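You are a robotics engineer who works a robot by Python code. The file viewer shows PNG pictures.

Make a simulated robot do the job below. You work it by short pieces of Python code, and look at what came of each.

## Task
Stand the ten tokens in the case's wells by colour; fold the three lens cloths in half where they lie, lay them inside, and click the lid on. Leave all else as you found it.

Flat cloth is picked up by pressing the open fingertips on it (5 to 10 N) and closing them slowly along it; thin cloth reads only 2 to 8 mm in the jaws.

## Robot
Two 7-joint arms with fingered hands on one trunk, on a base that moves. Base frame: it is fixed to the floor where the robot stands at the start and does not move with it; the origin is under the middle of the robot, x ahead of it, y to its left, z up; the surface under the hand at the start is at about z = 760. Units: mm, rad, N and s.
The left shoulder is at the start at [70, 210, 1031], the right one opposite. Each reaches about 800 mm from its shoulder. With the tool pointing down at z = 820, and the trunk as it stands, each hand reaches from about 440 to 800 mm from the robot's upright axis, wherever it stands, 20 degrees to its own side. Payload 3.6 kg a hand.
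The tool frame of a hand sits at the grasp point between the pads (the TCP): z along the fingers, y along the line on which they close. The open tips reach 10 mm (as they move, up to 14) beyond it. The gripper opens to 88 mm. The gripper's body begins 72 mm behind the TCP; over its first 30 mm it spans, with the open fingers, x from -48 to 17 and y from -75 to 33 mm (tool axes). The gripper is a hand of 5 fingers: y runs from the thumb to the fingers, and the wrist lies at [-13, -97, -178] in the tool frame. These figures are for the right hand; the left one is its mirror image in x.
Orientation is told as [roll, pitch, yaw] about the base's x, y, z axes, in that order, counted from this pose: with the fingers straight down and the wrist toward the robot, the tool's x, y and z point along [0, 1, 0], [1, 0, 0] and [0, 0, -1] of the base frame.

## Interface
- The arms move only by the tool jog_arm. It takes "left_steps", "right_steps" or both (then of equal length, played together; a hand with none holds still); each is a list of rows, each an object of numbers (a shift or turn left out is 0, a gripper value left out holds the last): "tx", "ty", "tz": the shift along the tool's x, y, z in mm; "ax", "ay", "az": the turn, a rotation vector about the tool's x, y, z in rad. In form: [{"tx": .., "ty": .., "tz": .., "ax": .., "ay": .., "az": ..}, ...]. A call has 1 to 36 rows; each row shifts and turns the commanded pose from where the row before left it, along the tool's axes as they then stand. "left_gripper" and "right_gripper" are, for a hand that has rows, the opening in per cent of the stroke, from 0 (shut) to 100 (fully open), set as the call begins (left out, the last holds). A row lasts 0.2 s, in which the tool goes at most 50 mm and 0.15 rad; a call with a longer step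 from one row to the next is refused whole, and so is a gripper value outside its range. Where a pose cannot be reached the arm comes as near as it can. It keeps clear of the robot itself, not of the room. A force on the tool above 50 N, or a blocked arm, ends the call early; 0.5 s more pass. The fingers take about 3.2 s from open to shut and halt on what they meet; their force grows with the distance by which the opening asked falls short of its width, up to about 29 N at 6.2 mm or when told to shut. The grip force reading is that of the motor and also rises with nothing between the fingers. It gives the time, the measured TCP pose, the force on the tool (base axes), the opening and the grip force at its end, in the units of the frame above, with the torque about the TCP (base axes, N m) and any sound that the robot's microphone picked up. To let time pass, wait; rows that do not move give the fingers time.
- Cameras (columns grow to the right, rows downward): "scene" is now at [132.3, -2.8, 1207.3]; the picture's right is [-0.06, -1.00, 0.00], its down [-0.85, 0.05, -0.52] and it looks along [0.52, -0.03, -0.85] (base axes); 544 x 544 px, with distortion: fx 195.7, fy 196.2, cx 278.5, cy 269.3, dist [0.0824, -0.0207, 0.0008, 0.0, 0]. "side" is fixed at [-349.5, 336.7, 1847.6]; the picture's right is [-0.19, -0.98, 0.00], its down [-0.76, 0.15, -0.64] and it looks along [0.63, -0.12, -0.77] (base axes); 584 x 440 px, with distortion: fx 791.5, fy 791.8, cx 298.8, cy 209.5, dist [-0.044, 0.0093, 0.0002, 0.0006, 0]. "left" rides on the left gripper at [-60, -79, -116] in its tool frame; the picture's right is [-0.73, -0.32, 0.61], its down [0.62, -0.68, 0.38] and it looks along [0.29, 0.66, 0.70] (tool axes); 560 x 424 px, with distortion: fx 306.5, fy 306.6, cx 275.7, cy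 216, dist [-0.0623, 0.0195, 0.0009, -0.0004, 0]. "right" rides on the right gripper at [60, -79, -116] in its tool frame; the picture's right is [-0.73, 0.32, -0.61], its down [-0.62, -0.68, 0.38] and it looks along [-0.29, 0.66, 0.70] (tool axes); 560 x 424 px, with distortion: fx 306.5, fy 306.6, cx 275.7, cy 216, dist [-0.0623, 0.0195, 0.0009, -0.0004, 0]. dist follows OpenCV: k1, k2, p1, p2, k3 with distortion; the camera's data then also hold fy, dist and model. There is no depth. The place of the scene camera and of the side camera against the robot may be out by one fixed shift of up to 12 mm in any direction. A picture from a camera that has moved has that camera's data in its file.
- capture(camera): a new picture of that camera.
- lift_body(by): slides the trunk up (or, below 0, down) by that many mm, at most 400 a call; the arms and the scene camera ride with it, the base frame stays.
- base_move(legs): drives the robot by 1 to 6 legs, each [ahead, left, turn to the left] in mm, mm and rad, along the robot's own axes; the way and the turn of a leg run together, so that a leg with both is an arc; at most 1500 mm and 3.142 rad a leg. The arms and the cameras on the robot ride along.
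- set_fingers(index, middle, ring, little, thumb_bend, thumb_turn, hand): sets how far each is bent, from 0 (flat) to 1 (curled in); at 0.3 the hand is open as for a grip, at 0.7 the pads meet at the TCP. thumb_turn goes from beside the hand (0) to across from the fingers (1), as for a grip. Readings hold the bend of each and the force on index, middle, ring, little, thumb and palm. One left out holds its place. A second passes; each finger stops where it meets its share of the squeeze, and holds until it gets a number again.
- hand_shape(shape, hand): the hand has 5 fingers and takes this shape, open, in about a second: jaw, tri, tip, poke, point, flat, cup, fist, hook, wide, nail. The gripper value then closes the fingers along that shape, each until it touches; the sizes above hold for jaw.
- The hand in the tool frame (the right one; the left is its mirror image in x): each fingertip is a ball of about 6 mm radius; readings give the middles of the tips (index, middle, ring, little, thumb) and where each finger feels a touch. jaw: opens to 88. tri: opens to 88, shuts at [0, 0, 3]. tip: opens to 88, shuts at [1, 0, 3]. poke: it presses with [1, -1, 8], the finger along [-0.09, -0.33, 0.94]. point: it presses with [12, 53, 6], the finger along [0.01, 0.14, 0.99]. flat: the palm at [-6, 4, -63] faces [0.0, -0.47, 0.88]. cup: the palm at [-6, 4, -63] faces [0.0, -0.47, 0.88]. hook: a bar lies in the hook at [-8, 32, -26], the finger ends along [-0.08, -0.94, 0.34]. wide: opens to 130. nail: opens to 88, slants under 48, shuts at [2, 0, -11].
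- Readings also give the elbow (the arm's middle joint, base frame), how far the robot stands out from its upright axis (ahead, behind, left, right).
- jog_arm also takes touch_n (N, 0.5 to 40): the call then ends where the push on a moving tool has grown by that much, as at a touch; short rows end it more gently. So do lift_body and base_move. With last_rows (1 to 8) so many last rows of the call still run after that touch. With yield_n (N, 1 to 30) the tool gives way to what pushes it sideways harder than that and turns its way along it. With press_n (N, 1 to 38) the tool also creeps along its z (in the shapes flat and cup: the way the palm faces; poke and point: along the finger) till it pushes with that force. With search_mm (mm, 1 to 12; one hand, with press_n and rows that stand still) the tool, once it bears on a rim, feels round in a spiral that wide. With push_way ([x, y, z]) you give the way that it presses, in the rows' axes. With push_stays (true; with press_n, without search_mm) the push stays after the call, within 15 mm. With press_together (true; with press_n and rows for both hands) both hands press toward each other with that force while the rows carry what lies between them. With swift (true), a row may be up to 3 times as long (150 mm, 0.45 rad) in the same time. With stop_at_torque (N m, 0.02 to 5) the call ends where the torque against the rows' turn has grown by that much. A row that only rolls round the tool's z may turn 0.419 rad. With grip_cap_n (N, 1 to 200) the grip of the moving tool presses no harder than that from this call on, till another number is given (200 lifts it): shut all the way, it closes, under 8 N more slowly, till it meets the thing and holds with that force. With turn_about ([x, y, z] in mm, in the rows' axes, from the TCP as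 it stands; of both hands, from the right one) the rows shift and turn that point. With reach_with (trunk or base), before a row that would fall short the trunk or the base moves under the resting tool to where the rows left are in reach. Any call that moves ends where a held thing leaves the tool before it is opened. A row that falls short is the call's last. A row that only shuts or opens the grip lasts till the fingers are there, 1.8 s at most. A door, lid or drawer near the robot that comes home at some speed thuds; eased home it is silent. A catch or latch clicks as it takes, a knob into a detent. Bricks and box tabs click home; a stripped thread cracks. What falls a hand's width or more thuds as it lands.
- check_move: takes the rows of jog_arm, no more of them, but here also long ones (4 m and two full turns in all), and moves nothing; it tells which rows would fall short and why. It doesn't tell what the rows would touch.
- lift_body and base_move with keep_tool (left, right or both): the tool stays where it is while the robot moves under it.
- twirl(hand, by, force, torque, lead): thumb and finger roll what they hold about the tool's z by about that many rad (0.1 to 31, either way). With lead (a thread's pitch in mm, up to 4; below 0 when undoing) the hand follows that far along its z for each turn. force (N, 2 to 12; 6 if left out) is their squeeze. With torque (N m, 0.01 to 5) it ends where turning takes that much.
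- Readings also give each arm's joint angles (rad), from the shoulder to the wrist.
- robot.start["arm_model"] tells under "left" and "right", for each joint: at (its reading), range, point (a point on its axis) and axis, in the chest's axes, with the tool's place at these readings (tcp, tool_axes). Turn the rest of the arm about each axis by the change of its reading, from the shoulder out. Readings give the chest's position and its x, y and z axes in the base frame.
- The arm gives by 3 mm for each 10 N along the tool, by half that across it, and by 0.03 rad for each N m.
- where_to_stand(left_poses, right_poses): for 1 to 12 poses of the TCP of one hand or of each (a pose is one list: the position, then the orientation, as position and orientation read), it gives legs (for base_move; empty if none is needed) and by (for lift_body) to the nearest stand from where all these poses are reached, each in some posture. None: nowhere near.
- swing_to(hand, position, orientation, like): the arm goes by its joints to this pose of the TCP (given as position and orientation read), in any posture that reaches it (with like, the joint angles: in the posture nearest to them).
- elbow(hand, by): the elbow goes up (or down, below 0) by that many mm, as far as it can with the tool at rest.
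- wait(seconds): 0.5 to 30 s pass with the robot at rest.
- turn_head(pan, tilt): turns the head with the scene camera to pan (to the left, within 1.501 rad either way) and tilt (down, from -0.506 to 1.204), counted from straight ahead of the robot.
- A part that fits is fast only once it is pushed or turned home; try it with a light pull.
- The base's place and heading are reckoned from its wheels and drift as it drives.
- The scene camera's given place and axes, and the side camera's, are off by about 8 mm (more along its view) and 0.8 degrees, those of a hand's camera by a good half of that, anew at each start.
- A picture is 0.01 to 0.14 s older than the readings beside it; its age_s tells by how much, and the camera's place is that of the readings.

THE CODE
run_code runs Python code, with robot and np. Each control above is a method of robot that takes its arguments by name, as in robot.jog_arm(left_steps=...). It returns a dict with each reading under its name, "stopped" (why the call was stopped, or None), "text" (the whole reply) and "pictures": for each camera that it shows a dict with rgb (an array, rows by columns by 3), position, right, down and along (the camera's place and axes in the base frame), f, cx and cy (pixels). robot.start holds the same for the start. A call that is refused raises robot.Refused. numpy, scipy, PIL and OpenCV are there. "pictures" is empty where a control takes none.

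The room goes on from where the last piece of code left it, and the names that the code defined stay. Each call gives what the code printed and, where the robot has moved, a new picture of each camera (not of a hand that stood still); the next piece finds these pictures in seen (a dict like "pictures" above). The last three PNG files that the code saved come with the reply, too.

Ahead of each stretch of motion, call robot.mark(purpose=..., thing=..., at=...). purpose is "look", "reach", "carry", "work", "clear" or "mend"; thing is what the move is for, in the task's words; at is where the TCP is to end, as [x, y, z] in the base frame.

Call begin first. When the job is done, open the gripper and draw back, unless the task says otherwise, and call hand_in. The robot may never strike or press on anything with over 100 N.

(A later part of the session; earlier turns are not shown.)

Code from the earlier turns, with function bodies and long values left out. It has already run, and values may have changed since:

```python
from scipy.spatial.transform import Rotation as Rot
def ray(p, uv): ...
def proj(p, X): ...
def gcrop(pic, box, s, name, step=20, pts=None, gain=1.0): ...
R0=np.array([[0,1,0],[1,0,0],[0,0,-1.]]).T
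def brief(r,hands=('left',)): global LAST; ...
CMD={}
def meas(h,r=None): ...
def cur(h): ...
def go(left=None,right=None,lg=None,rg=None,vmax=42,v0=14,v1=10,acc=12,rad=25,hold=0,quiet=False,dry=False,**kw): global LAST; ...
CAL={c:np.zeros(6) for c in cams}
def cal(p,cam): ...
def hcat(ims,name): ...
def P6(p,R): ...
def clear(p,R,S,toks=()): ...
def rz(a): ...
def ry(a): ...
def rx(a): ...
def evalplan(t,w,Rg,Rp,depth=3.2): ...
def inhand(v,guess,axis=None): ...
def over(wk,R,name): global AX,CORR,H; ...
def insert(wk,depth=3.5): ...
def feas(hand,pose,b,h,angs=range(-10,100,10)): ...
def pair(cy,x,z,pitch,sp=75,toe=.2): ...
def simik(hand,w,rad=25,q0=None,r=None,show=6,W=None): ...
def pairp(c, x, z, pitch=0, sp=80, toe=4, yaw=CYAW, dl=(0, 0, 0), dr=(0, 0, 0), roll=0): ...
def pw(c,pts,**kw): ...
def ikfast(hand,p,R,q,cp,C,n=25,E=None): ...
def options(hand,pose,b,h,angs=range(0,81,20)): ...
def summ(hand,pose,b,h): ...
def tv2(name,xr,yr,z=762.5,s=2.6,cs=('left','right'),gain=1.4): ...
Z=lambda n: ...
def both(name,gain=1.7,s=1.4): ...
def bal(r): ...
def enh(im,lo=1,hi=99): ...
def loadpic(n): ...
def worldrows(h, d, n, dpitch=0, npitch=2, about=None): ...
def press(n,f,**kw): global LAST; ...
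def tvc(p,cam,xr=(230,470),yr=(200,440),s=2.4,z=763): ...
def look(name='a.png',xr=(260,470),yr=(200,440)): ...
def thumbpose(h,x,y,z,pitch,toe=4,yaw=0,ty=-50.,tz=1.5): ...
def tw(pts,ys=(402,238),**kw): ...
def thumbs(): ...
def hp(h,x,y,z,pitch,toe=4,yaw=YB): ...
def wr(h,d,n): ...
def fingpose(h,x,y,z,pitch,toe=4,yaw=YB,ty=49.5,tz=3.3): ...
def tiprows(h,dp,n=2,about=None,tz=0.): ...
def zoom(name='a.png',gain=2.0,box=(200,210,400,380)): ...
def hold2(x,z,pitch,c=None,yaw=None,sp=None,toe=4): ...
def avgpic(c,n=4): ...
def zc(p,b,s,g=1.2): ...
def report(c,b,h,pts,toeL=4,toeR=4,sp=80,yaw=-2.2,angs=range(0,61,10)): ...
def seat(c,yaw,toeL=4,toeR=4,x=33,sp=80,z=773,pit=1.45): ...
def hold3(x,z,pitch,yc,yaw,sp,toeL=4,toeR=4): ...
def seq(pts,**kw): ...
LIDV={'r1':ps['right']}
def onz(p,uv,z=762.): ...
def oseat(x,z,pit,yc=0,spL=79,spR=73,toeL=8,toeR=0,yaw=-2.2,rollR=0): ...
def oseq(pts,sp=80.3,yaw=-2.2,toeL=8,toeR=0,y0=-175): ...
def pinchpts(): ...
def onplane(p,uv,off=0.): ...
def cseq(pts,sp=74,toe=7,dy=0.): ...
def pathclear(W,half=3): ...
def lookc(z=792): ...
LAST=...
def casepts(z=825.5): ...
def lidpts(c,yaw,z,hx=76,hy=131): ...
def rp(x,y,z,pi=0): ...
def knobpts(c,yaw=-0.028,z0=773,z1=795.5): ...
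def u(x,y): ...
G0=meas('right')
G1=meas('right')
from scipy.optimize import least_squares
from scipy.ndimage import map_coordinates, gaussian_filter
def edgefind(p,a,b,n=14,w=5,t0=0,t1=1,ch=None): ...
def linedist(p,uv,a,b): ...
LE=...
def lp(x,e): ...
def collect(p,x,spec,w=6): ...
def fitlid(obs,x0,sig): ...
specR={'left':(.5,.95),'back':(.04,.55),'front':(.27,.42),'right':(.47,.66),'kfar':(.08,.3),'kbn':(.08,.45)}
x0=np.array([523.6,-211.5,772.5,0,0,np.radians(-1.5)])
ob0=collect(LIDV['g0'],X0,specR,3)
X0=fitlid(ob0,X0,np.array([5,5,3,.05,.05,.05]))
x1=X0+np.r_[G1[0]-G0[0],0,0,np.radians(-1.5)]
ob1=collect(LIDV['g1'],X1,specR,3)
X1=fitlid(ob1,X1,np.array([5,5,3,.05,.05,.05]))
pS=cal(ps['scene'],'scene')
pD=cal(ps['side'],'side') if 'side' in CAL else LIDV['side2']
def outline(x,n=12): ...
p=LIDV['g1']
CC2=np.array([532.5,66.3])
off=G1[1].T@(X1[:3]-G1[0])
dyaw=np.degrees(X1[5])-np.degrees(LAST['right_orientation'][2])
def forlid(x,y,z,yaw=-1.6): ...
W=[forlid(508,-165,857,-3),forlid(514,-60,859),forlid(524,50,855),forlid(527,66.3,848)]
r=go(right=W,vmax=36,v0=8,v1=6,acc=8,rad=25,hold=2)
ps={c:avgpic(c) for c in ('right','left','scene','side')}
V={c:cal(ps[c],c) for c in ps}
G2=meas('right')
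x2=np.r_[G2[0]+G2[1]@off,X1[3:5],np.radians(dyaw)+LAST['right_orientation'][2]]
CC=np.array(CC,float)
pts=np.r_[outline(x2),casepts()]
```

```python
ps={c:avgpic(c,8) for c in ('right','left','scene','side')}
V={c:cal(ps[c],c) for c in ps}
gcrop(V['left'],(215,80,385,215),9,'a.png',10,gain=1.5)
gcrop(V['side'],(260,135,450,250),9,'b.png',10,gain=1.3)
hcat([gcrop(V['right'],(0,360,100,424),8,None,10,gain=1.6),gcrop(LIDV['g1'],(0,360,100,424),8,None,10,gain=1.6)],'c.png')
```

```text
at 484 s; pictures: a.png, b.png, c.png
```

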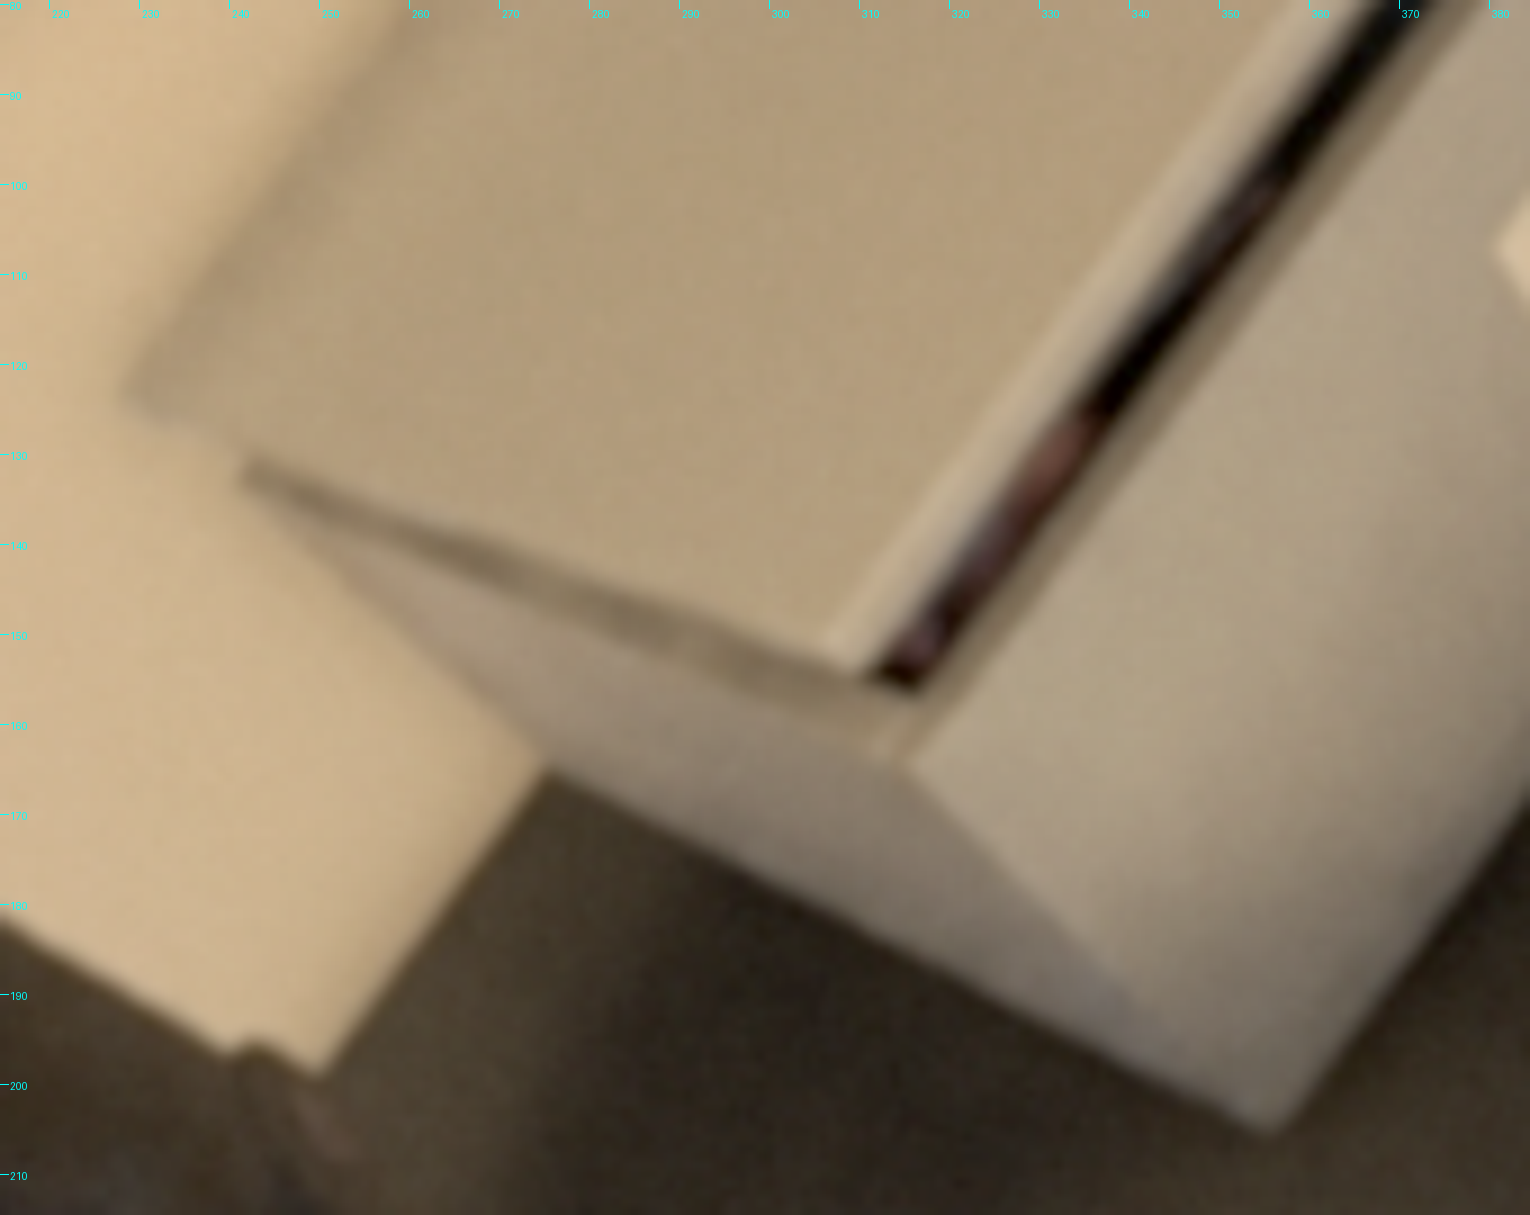

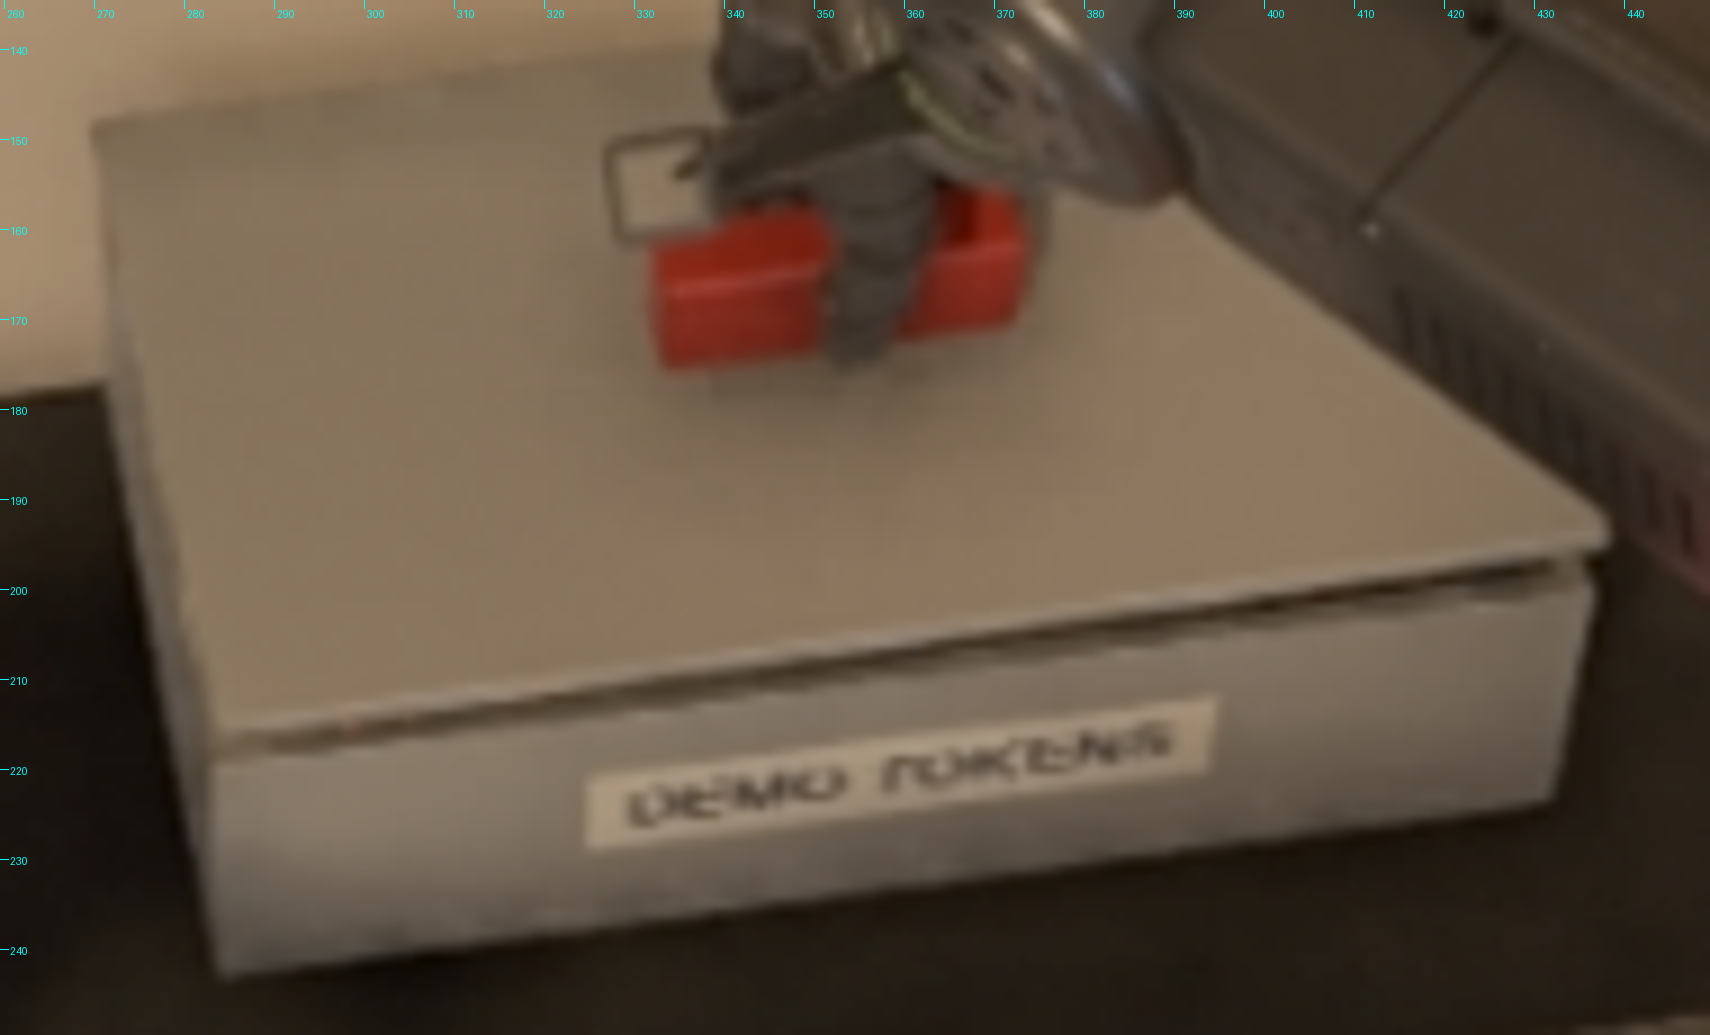

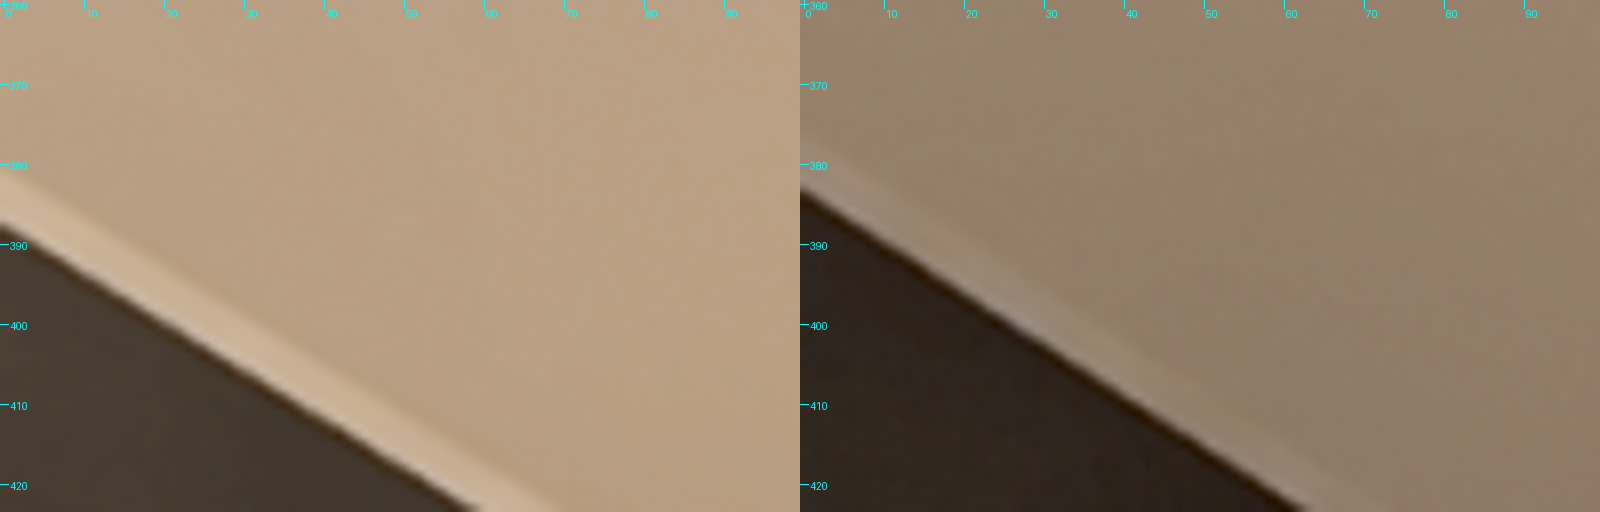

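```python
TH=4.
LE.update({'fbot':((-76,131,-TH),(-76,-131,-TH)),'lbot':((-76,131,-TH),(76,131,-TH))})
CE={'ftop':((-76,131,0),(-76,-131,0)),'fin':((-70,125,0),(-70,-125,0)),'fbot':((-76,131,-64.5),(-76,-131,-64.5)),'lbot':((-76,131,-64.5),(76,131,-64.5)),'ltop':((-76,131,0),(76,131,0)),'rv':((-76,-131,0),(-76,-131,-64.5))}
def cpp(x,e): R=Rot.from_rotvec(x[3:]).as_matrix(); return x[:3]+R@np.array(CE[e][0],float),x[:3]+R@np.array(CE[e][1],float)
def tp(x,q): return x[:3]+Rot.from_rotvec(x[3:]).as_matrix()@np.array(q,float)
XC=np.array([532.5,66.6,825.5,0,0,-0.028])
def shifted(p,d): q=dict(p); q['cx']=p['cx']+d[0]; q['cy']=p['cy']+d[1]; return q
# case corners -> 2D offsets per camera
caseobs={'left':[((-76,131,0),(315.4,164.5)),((-70,125,0),(316.2,156.4)),((76,131,0),(240.6,133.1)),((-76,131,-64.5),(355.8,205.8))],
 'side':[((-76,131,0),(283.1,219.5)),((-76,-131,0),(436.6,200.3)),((-76,131,-64.5),(283.7,243.4)),((-76,-131,-64.5),(431.9,223.4))]}
for c,o in caseobs.items(): print(c,np.array([np.array(uv)-proj(V[c],tp(XC,q)).ravel() for q,uv in o]).round(1).tolist())
for e,(t0,t1) in {'fbot':(.05,.6),'ftop':(.05,.6),'fin':(.05,.6),'lbot':(.1,.9),'ltop':(.1,.9)}.items():
    a,b_=cpp(XC,e); f=edgefind(V['left'],a,b_,n=8,w=2.5,t0=t0,t1=t1); print('case L',e,[round(linedist(V['left'],uv,a,b_),1) for uv,g in f])
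for e,(t0,t1) in {'fbot':(.05,.95),'ftop':(.05,.95)}.items():
    a,b_=cpp(XC,e); f=edgefind(V['side'],a,b_,n=8,w=2.5,t0=t0,t1=t1); print('case S',e,[round(linedist(V['side'],uv,a,b_),1) for uv,g in f])
specR={'left':(.5,.95),'back':(.04,.45),'front':(.27,.42),'right':(.5,.66),'kfar':(.08,.25),'kbn':(.08,.45)}
ob=collect(V['right'],x2,specR,7); X2=fitlid(ob,x2,np.array([5,5,3,.05,.05,.05]))
ob=collect(V['right'],X2,specR,3); X2=fitlid(ob,X2,np.array([5,5,3,.05,.05,.05])); obR=ob
lidobs={'left':[((-76,131,-TH),(309.5,155.1)),((76,131,0),(228.1,122.3))],'side':[((76,131,0),(269.5,148.1)),((-76,131,-TH),(283.1,216.5)),((-76,-131,-TH),(438.6,195.2))]}
for c,o in lidobs.items(): print(c,np.array([np.array(uv)-proj(V[c],tp(X2,q)).ravel() for q,uv in o]).round(1).tolist())
for c,spec in {'left':{'fbot':(.05,.6),'lbot':(.05,.8),'back':(.05,.4)},'side':{'fbot':(.05,.95),'back':(.05,.4)}}.items():
  for e,(t0,t1) in spec.items():
    a,b_=lp(X2,e); f=edgefind(V[c],a,b_,n=8,w=3,t0=t0,t1=t1); print('lid',c,e,[round(linedist(V[c],uv,a,b_),1) for uv,g in f])
```

```text
left [[-0.3, 0.5], [0.4, 0.3], [1.3, 0.4], [-0.1, 1.1]]
side [[-1.3, -0.6], [-1.3, 0.2], [-1.2, -0.3], [-1.0, -0.5]]
case L fbot [np.float64(0.7), np.float64(0.9), np.float64(0.8), np.float64(0.8), np.float64(0.9), np.float64(0.9), np.float64(1.0), np.float64(0.9)]
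case L ftop [np.float64(0.5), np.float64(0.6), np.float64(0.5), np.float64(0.7), np.float64(0.7), np.float64(0.7), np.float64(0.7), np.float64(0.7)]
case L fin [np.float64(1.4), np.float64(1.1), np.float64(1.3), np.float64(1.1), np.float64(1.1), np.float64(1.2), np.float64(1.2), np.float64(1.1)]
case L lbot [np.float64(-0.6), np.float64(-0.7), np.float64(-0.7), np.float64(-0.7), np.float64(-0.5), np.float64(-0.5), np.float64(-0.4), np.float64(-0.4)]
case L ltop [np.float64(0.7), np.float64(0.0), np.float64(-0.1), np.float64(-0.3), np.float64(-0.1), np.float64(-0.1), np.float64(-0.4), np.float64(-0.6)]
case S fbot [np.float64(-0.8), np.float64(-0.8), np.float64(-0.7), np.float64(-0.8), np.float64(-0.6), np.float64(-0.6), np.float64(-0.6), np.float64(-0.5)]
case S ftop [np.float64(-0.7), np.float64(-0.8), np.float64(-0.7), np.float64(-0.8), np.float64(-0.8), np.float64(-0.9), np.float64(-1.0), np.float64(-0.6)]
lid [527.6  66.6 846.8] [ 0.5  0.1 -0.4] res {'back': 0.01, 'front': -0.13, 'left': -0.01, 'kfar': -0.4, 'kbn': 0.66} rms 0.33
lid [527.6  66.6 846.8] [ 0.5  0.1 -0.4] res {'back': 0.01, 'front': -0.13, 'left': -0.01, 'kfar': -0.37, 'kbn': 0.63} rms 0.31
left [[0.8, 5.2], [1.3, 0.1]]
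side [[-1.3, -0.4], [-2.9, 0.1], [-1.9, 0.5]]
lid left fbot []
lid left lbot [np.float64(-2.1), np.float64(-2.0), np.float64(-1.4), np.float64(-2.2)]
lid left back [np.float64(0.4), np.float64(0.2), np.float64(-0.1), np.float64(0.4), np.float64(-0.3), np.float64(-1.8), np.float64(0.1), np.float64(0.0)]
lid side fbot [np.float64(-0.0), np.float64(0.1), np.float64(-0.1), np.float64(0.2), np.float64(0.0), np.float64(0.2), np.float64(0.2), np.float64(0.2)]
lid side back [np.float64(-1.0), np.float64(-1.0), np.float64(-1.1), np.float64(-1.0), np.float64(-1.4), np.float64(-1.2), np.float64(-1.3), np.float64(-1.0)]
at 484 s; pictures: none, as the robot has not moved
```

```python
VL=shifted(V['left'],(0.4,0.6)); VS=shifted(V['side'],(-1.2,-0.5)); VR=V['right']
def pixline(p,a,b,n=8,w=2.5):
    img=np.stack([gaussian_filter(p['rgb'][...,k].astype(float),.7) for k in range(3)],-1); a=np.array(a,float); b=np.array(b,float); d=(b-a)/np.linalg.norm(b-a); nn=np.array([-d[1],d[0]]); s=np.arange(-w,w+.01,.25); out=[]
    for t in np.linspace(0,1,n):
        q=a+(b-a)*t; pr=0
        for j in np.arange(-3,3.1,1):
            X=q+j*d+s[:,None]*nn; pr=pr+np.stack([map_coordinates(img[...,k],[X[:,1],X[:,0]],order=1,mode='nearest') for k in range(3)],-1)/7
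        g=np.linalg.norm(np.gradient(pr,axis=0),axis=1); i=g.argmax()
        if 1<i<len(s)-2: ww=np.clip(g-g[i]*.6,0,None)*(abs(s-s[i])<2); out.append(q+nn*(ww@s/ww.sum()))
    return out
OB=[(VL,'fbot',uv) for uv in pixline(VL,(316,146.5),(423,5),12,3)]+[(VL,'lbot',uv) for uv in pixline(VL,(248,132),(300,151),6)]+[(VL,'back',uv) for uv in pixline(VL,(232,117),(285,45),6,3)]
OB+=[(VS,'fbot',uv) for uv in pixline(VS,(290,215.5),(430,196.3),12,1.5)]+[(VS,'back',uv) for uv in pixline(VS,(274,147.5),(330,140.5),6)]
OB+=[(VR,e if e!='front' else 'fbot',uv) for p,e,uv in obR]+[(VR,'right',uv) for uv in pixline(VR,(413.5,340),(405.5,418),6,4)]
def model(x,e):
    hx,hy,th=x[6:9]; L={'left':((-hx,hy,0),(hx,hy,0)),'back':((hx,hy,0),(hx,-hy,0)),'right':((hx,-hy,0),(-hx,-hy,0)),'fbot':((-hx,hy,-th),(-hx,-hy,-th)),'lbot':((-hx,hy,-th),(hx,hy,-th))}.get(e) or LE[e]
    return tp(x[:6],L[0]),tp(x[:6],L[1])
PO=[(VL,(-1,1,-1),(309.5,155.1)),(VL,(1,1,0),(228.1,122.3)),(VS,(1,1,0),(269.5,148.1)),(VS,(-1,1,-1),(283.1,216.5)),(VS,(-1,-1,-1),(438.6,195.2))]
def fj(x,OB,PO,x0,sig): return np.r_[[linedist(p,uv,*model(x,e))*(.4 if p is VR else 1) for p,e,uv in OB],np.concatenate([proj(p,tp(x[:6],np.array(q)*x[6:9])).ravel()-uv for p,q,uv in PO]),(x-x0)/sig*.5]
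for sg in ((1,1,1.5),(.1,.1,1.5)):
    x0=np.r_[X2,76,131,4.5]; sig=np.r_[5,5,1.5,.05,.05,.05,sg]
    s=least_squares(fj,x0,args=(OB,PO,x0,sig),loss='soft_l1',f_scale=.5,x_scale=[1,1,1,.01,.01,.01,1,1,1]); XJ=s.x; r_=s.fun
    print(XJ[:3].round(1),np.degrees(XJ[3:6]).round(2).tolist(),XJ[6:].round(1))
    print({('L' if p is VL else 'S' if p is VS else 'R')+e:[round(float(v),1) for v,o in zip(r_,OB) if o[0] is p and o[1]==e] for p,e,uv in OB}); print(r_[len(OB):len(OB)+10].round(1))
hcat([gcrop(VL,(220,0,460,230),3,None,20,gain=1.7,pts=np.array([o[2] for o in OB if o[0] is VL])),gcrop(VR,(0,0,560,424),1.7,None,20,gain=1.7,pts=np.array([o[2] for o in OB if o[0] is VR]))],'a.png')
```

```text
[527.4  67.9 846.7] [0.23, -0.42, -0.79] [ 76.  130.3   6.2]
{'Lfbot': [0.2, -0.1, 0.2, -0.0, 0.3, 0.3, 0.3, 0.1, 0.3, 0.3, 0.4, 0.3], 'Llbot': [0.2, -0.2, 0.2, 0.1, 0.4, -0.1], 'Lback': [-0.1, -0.2, -0.2, -0.4, -0.3, -0.2], 'Sfbot': [-0.6, -0.4, -0.3, -0.5, -0.5, -0.3, -0.5, -0.5, -0.3, -0.4, -0.4, -0.4], 'Sback': [0.0, -0.1, -0.1, -0.6, -0.3, -0.1], 'Rleft': [0.2, 0.1, 0.0, 0.1, 0.1, 0.0, -0.0, -0.1, -0.1, -0.1], 'Rback': [0.3, 0.2, 0.2, 0.2, 0.2, 0.2, 0.2, 0.2, 0.2, 0.3], 'Rfbot': [0.4, 0.4, 0.4, 0.4], 'Rkfar': [-0.3, -0.4, -0.5, -0.4, -0.3], 'Rkbn': [0.1, 0.2, 0.2, 0.1, 0.1], 'Rright': [0.1, 0.2, 0.2, 0.3, 0.3, 0.3]}
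[ 1.1 -0.6 -1.1  0.6 -0.1 -0.4  1.   0.5 -0.7  0.5]
[527.7  67.3 846.3] [0.35, -0.5, -0.72] [ 76.  131.    5.9]
{'Lfbot': [0.3, -0.0, 0.2, 0.0, 0.3, 0.3, 0.3, 0.1, 0.3, 0.3, 0.3, 0.2], 'Llbot': [0.3, -0.2, 0.2, 0.1, 0.4, -0.2], 'Lback': [-0.1, -0.2, -0.2, -0.4, -0.3, -0.3], 'Sfbot': [-0.6, -0.4, -0.3, -0.5, -0.5, -0.3, -0.5, -0.5, -0.3, -0.4, -0.4, -0.4], 'Sback': [0.0, -0.1, -0.1, -0.6, -0.3, -0.1], 'Rleft': [0.2, 0.1, 0.1, 0.1, 0.1, 0.1, 0.0, 0.0, 0.0, -0.0], 'Rback': [0.3, 0.3, 0.2, 0.2, 0.2, 0.2, 0.2, 0.2, 0.2, 0.2], 'Rfbot': [0.5, 0.5, 0.5, 0.5], 'Rkfar': [-0.4, -0.4, -0.5, -0.5, -0.4], 'Rkbn': [0.2, 0.2, 0.2, 0.1, 0.1], 'Rright': [0.2, 0.3, 0.3, 0.4, 0.4, 0.4]}
[ 1.1 -0.6 -1.2  0.7 -0.2 -0.4  1.   0.5 -0.   0.5]
at 484 s; pictures: a.png
```

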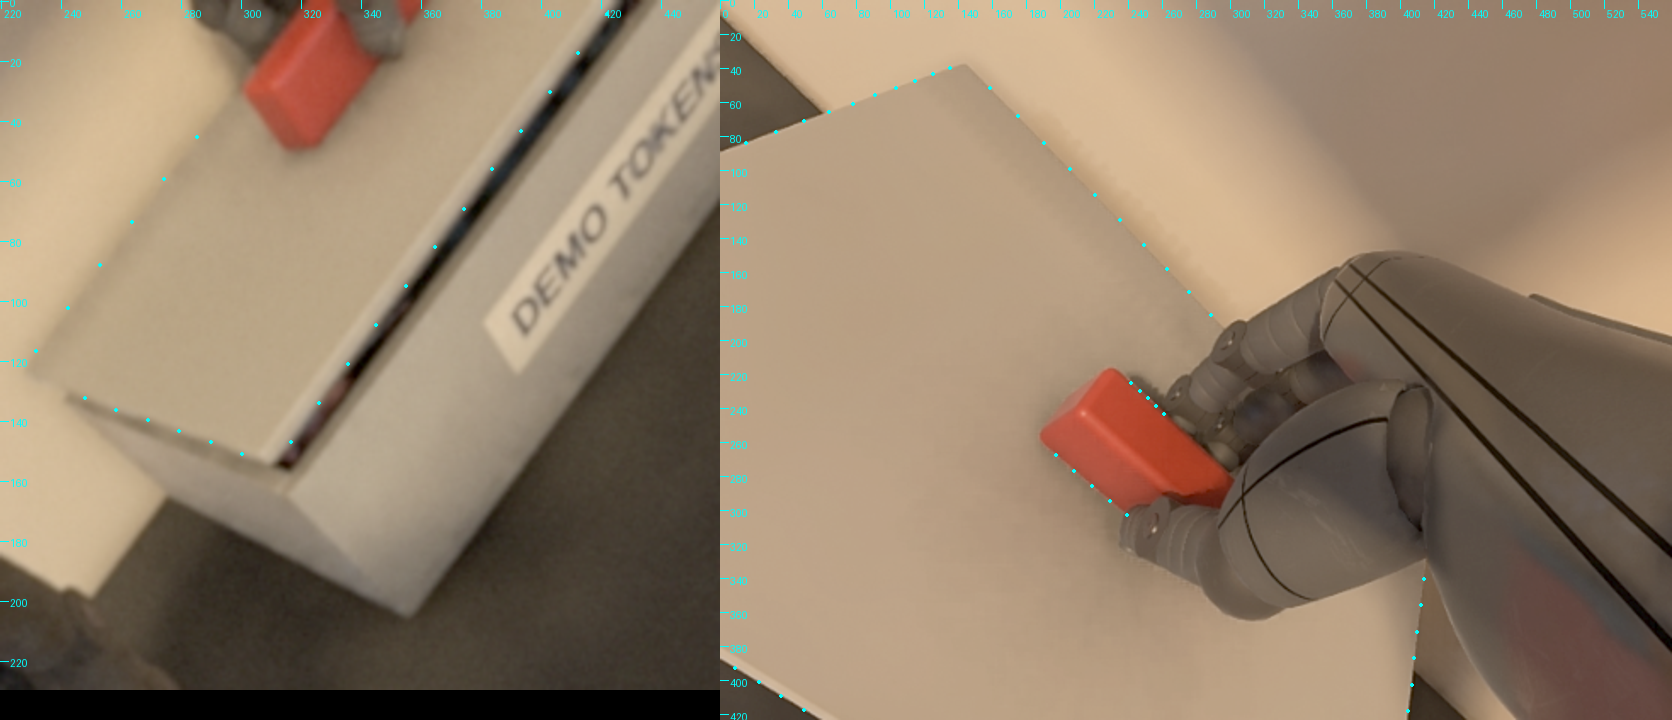

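```python
pc,Rc=cur('right'); print(pc)
Rfix=rz(-0.85)@ry(0)@np.eye(3); Rfix=Rot.from_rotvec(np.radians([-0.3,0.4,-0.85])).as_matrix()
Rn=Rfix@Rc; FB=np.array(LAST['right_contact_force']); TB=np.array(LAST['right_wrist_torque'])
p1=pc+np.array([4.8,-0.9,-6]); p2=pc+np.array([4.8,-0.9,-19])
r=go(right=[P6(p1,Rn),P6(p2,Rn)],vmax=3,v0=3,v1=2,acc=2,rad=2,touch_n=5)
print(r['text'][-600:])
ps={c:avgpic(c,6) for c in ('right','left','side')}
V={c:cal(ps[c],c) for c in ps}
gcrop(V['left'],(215,0,455,215),6,'a.png',10,gain=1.5)
gcrop(V['side'],(260,135,450,250),8,'b.png',10,gain=1.3)
```

```text
[528.3  67.7 860. ]
t 486.5 stopped=stopped in row 8 (right hand): the force on the tool changed by as much as was asked; the commanded pose now lies on the row's line, as far along as the tool got
 right p [533.4, 67.0, 844.4] o [-0.005, 0.009, 0.052] F [-1.4, -0.7, 0.7] T [0.01, 0.01, 0.02] w 8.6 gf 26.3 ff [12.8, 8.5, 2.0, 2.7, 26.6, 0.1]
   q [0.822, -0.012, -0.806, 0.887, 0.171, -1.005, 0.663] elb [188.0, -102.0, 1059.0]
  right joints allow a turn about the tool's z of: [0.698, -0.873] | stopped in row 8 (right hand): the force on the tool changed by as much as was asked; the commanded pose now lies on the row's line, as far along as the tool got
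.822, -0.012, -0.806, 0.887, 0.171, -1.005, 0.663]
right_elbow: [188.0, -102.0, 1059.0]
right joints allow a turn about the tool's z of: [0.698, -0.873]
trunk travel left (down, up): [-789.0, 151.0]
robot x, y, heading: [-124.8, 85.3, -0.001]
stands out: [700.0, 270.0, 520.0, 270.0]
chest position: [-116.6, 85.2, 1252.8]
chest axes: [[1.0, -0.0019, -0.0028], [0.0019, 1.0, -0.0011], [0.0028, 0.0011, 1.0]]
head pan, tilt: [0.099, 0.949]
stopped in row 8 (right hand): the force on the tool changed by as much as was asked; the commanded pose now lies on the row's line, as far along as the tool got
at 487 s; pictures: scene, right, side, a.png, b.png
```

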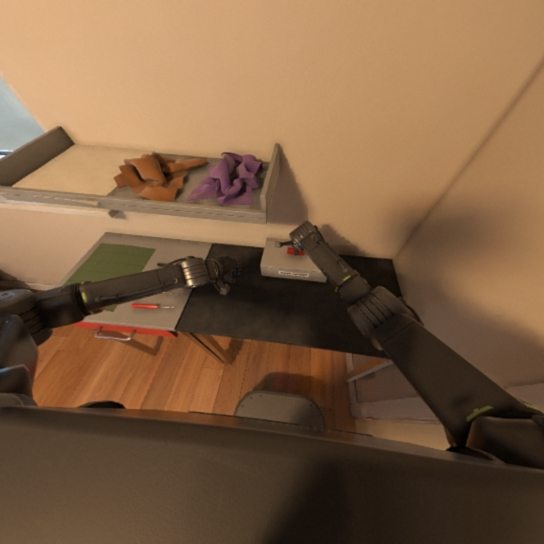

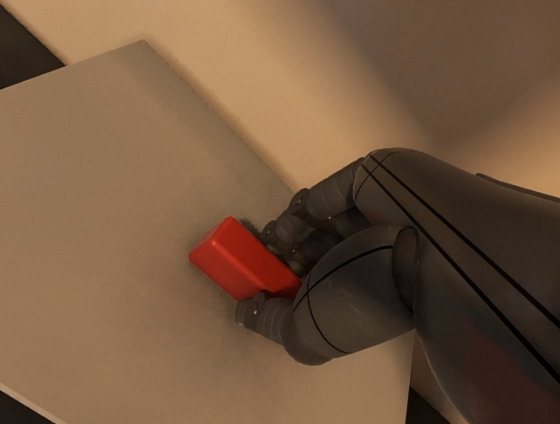

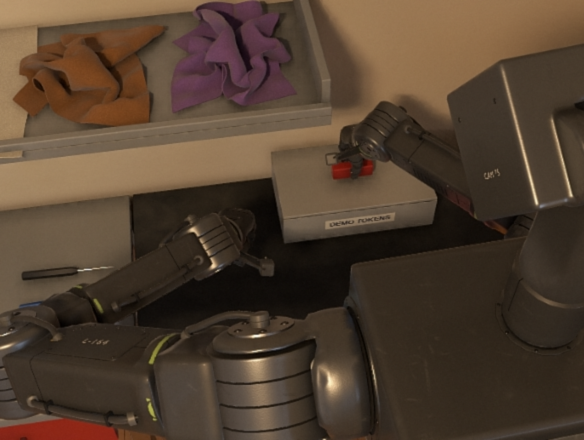

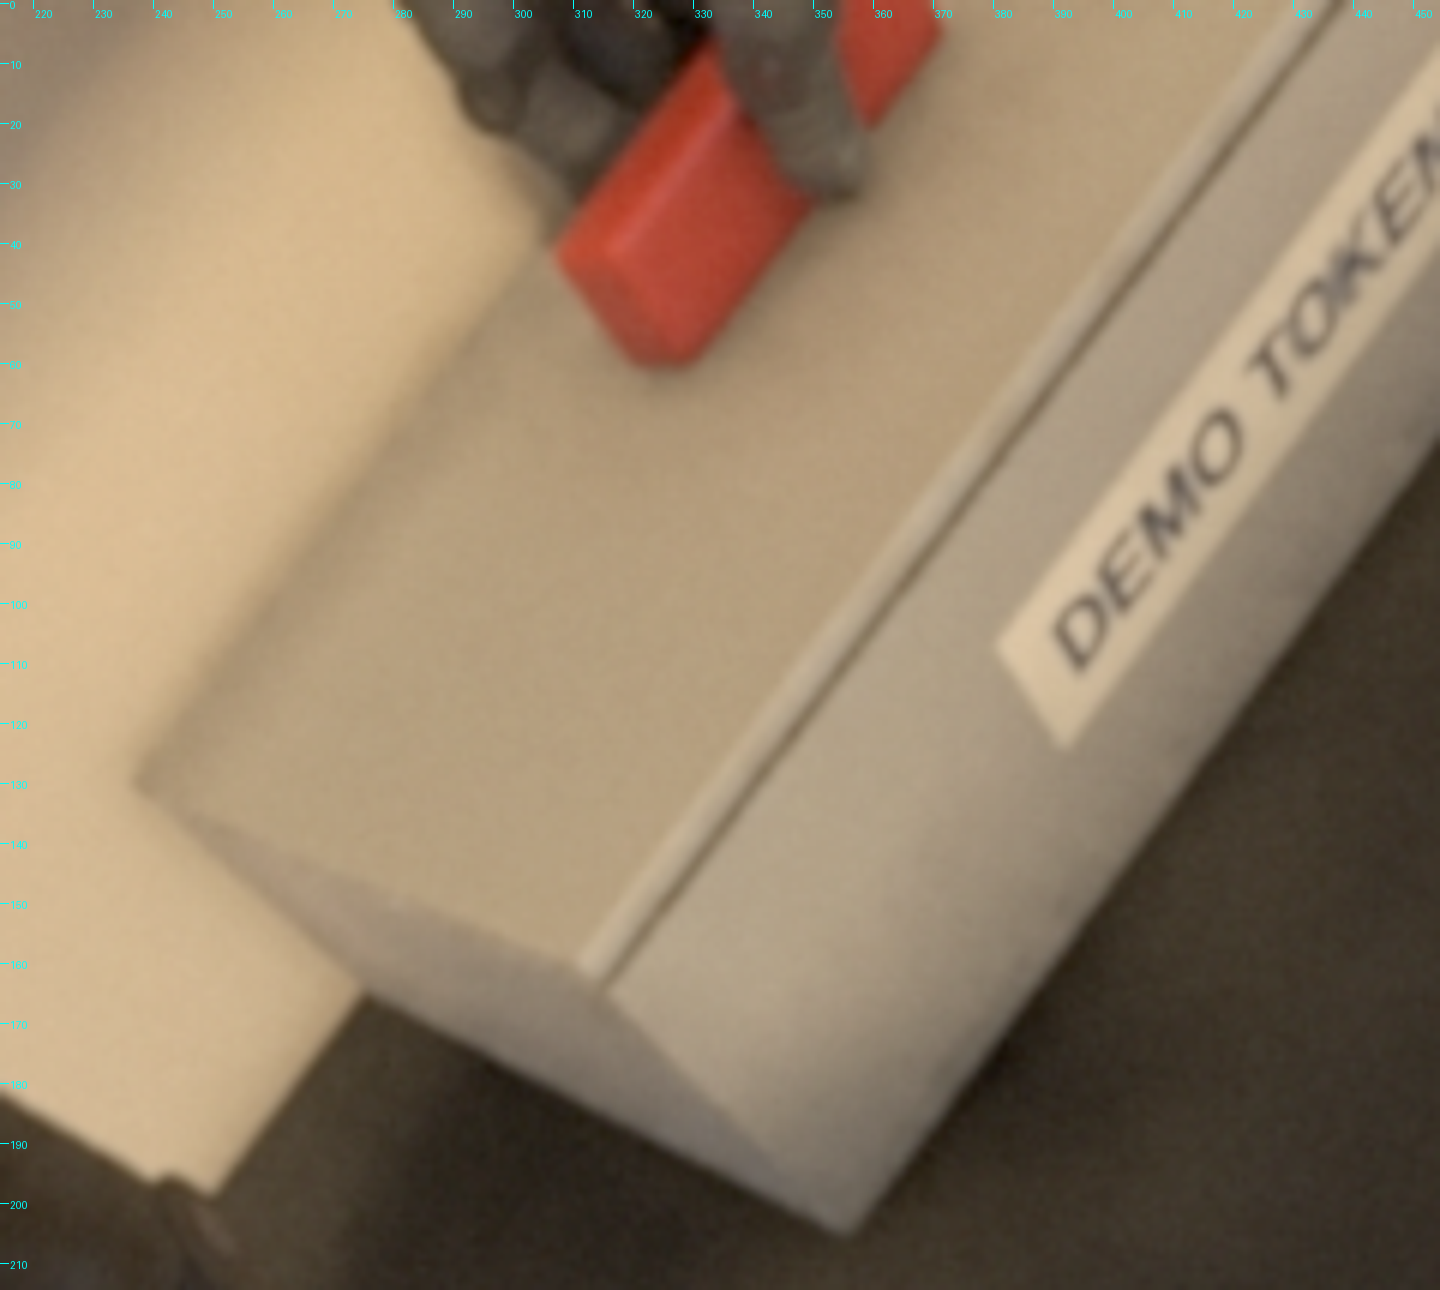

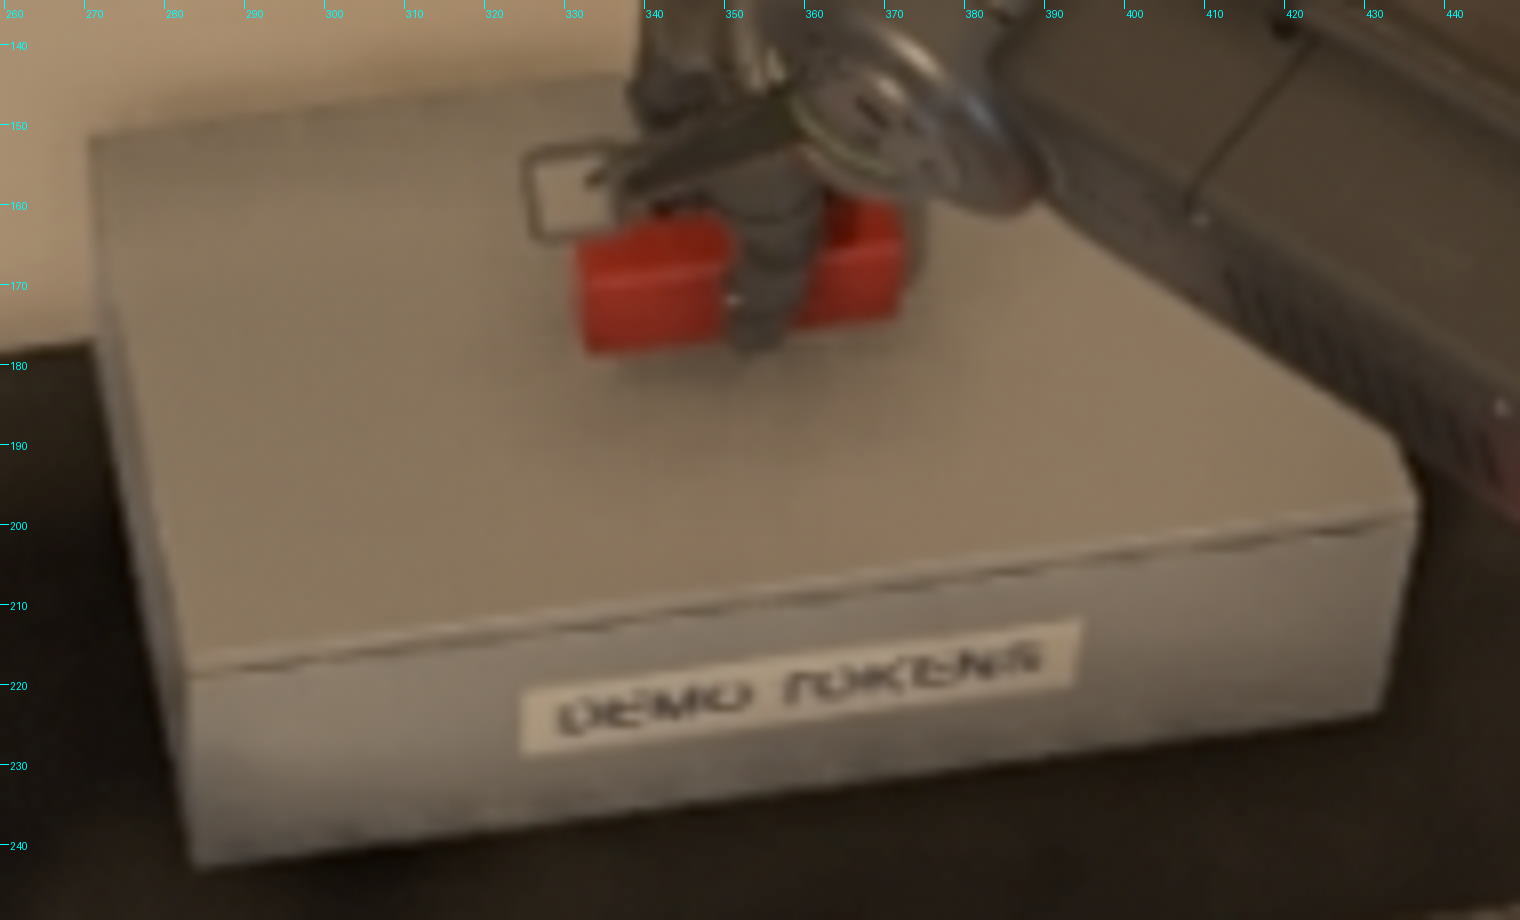

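```python
robot.mark(purpose='work',thing='lid',at=[533.4,67,842])
r=robot.jog_arm(right_steps=[{'tx':0.}]*8,press_n=28); brief(r,('right',)); CMD.clear()
print(r['text'][-400:])
print({k:v for k,v in r.items() if k.startswith('right_fingertips')})
ps={c:avgpic(c,6) for c in ('right','left','side')}
V={c:cal(ps[c],c) for c in ps}
gcrop(V['left'],(215,0,455,215),6,'a.png',10,gain=1.5)
gcrop(V['side'],(260,135,450,250),8,'b.png',10,gain=1.3)
```

```text
t 488.4 stopped=None
 right p [533.4, 67.8, 841.0] o [-0.003, 0.0, 0.059] F [-4.0, -2.2, 26.5] T [-0.1, 0.22, 0.14] w 10.1 gf 25.9 ff [13.5, 9.0, 2.5, 1.7, 30.6, 0.0]
   q [0.831, -0.028, -0.805, 0.831, 0.169, -0.963, 0.653] elb [189.0, -97.0, 1062.0]
  right joints allow a turn about the tool's z of: [0.524, -0.698] | heard: snap
]
right_elbow: [189.0, -97.0, 1062.0]
right joints allow a turn about the tool's z of: [0.524, -0.698]
trunk travel left (down, up): [-789.0, 151.0]
robot x, y, heading: [-124.8, 85.4, -0.001]
stands out: [700.0, 270.0, 520.0, 270.0]
chest position: [-122.0, 84.8, 1253.1]
chest axes: [[1.0, -0.0018, 0.0017], [0.0018, 1.0, -0.0008], [-0.0017, 0.0008, 1.0]]
head pan, tilt: [0.099, 0.949]
heard: snap
{'right_fingertips': [[3.9, 9.7, 1.9], [-10.3, 8.6, 2.8], [-22.8, 9.4, -1.2], [-36.6, 7.1, -10.7], [1.4, -14.8, 1.9]]}
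at 488 s; pictures: scene, right, side, a.png, b.png
```

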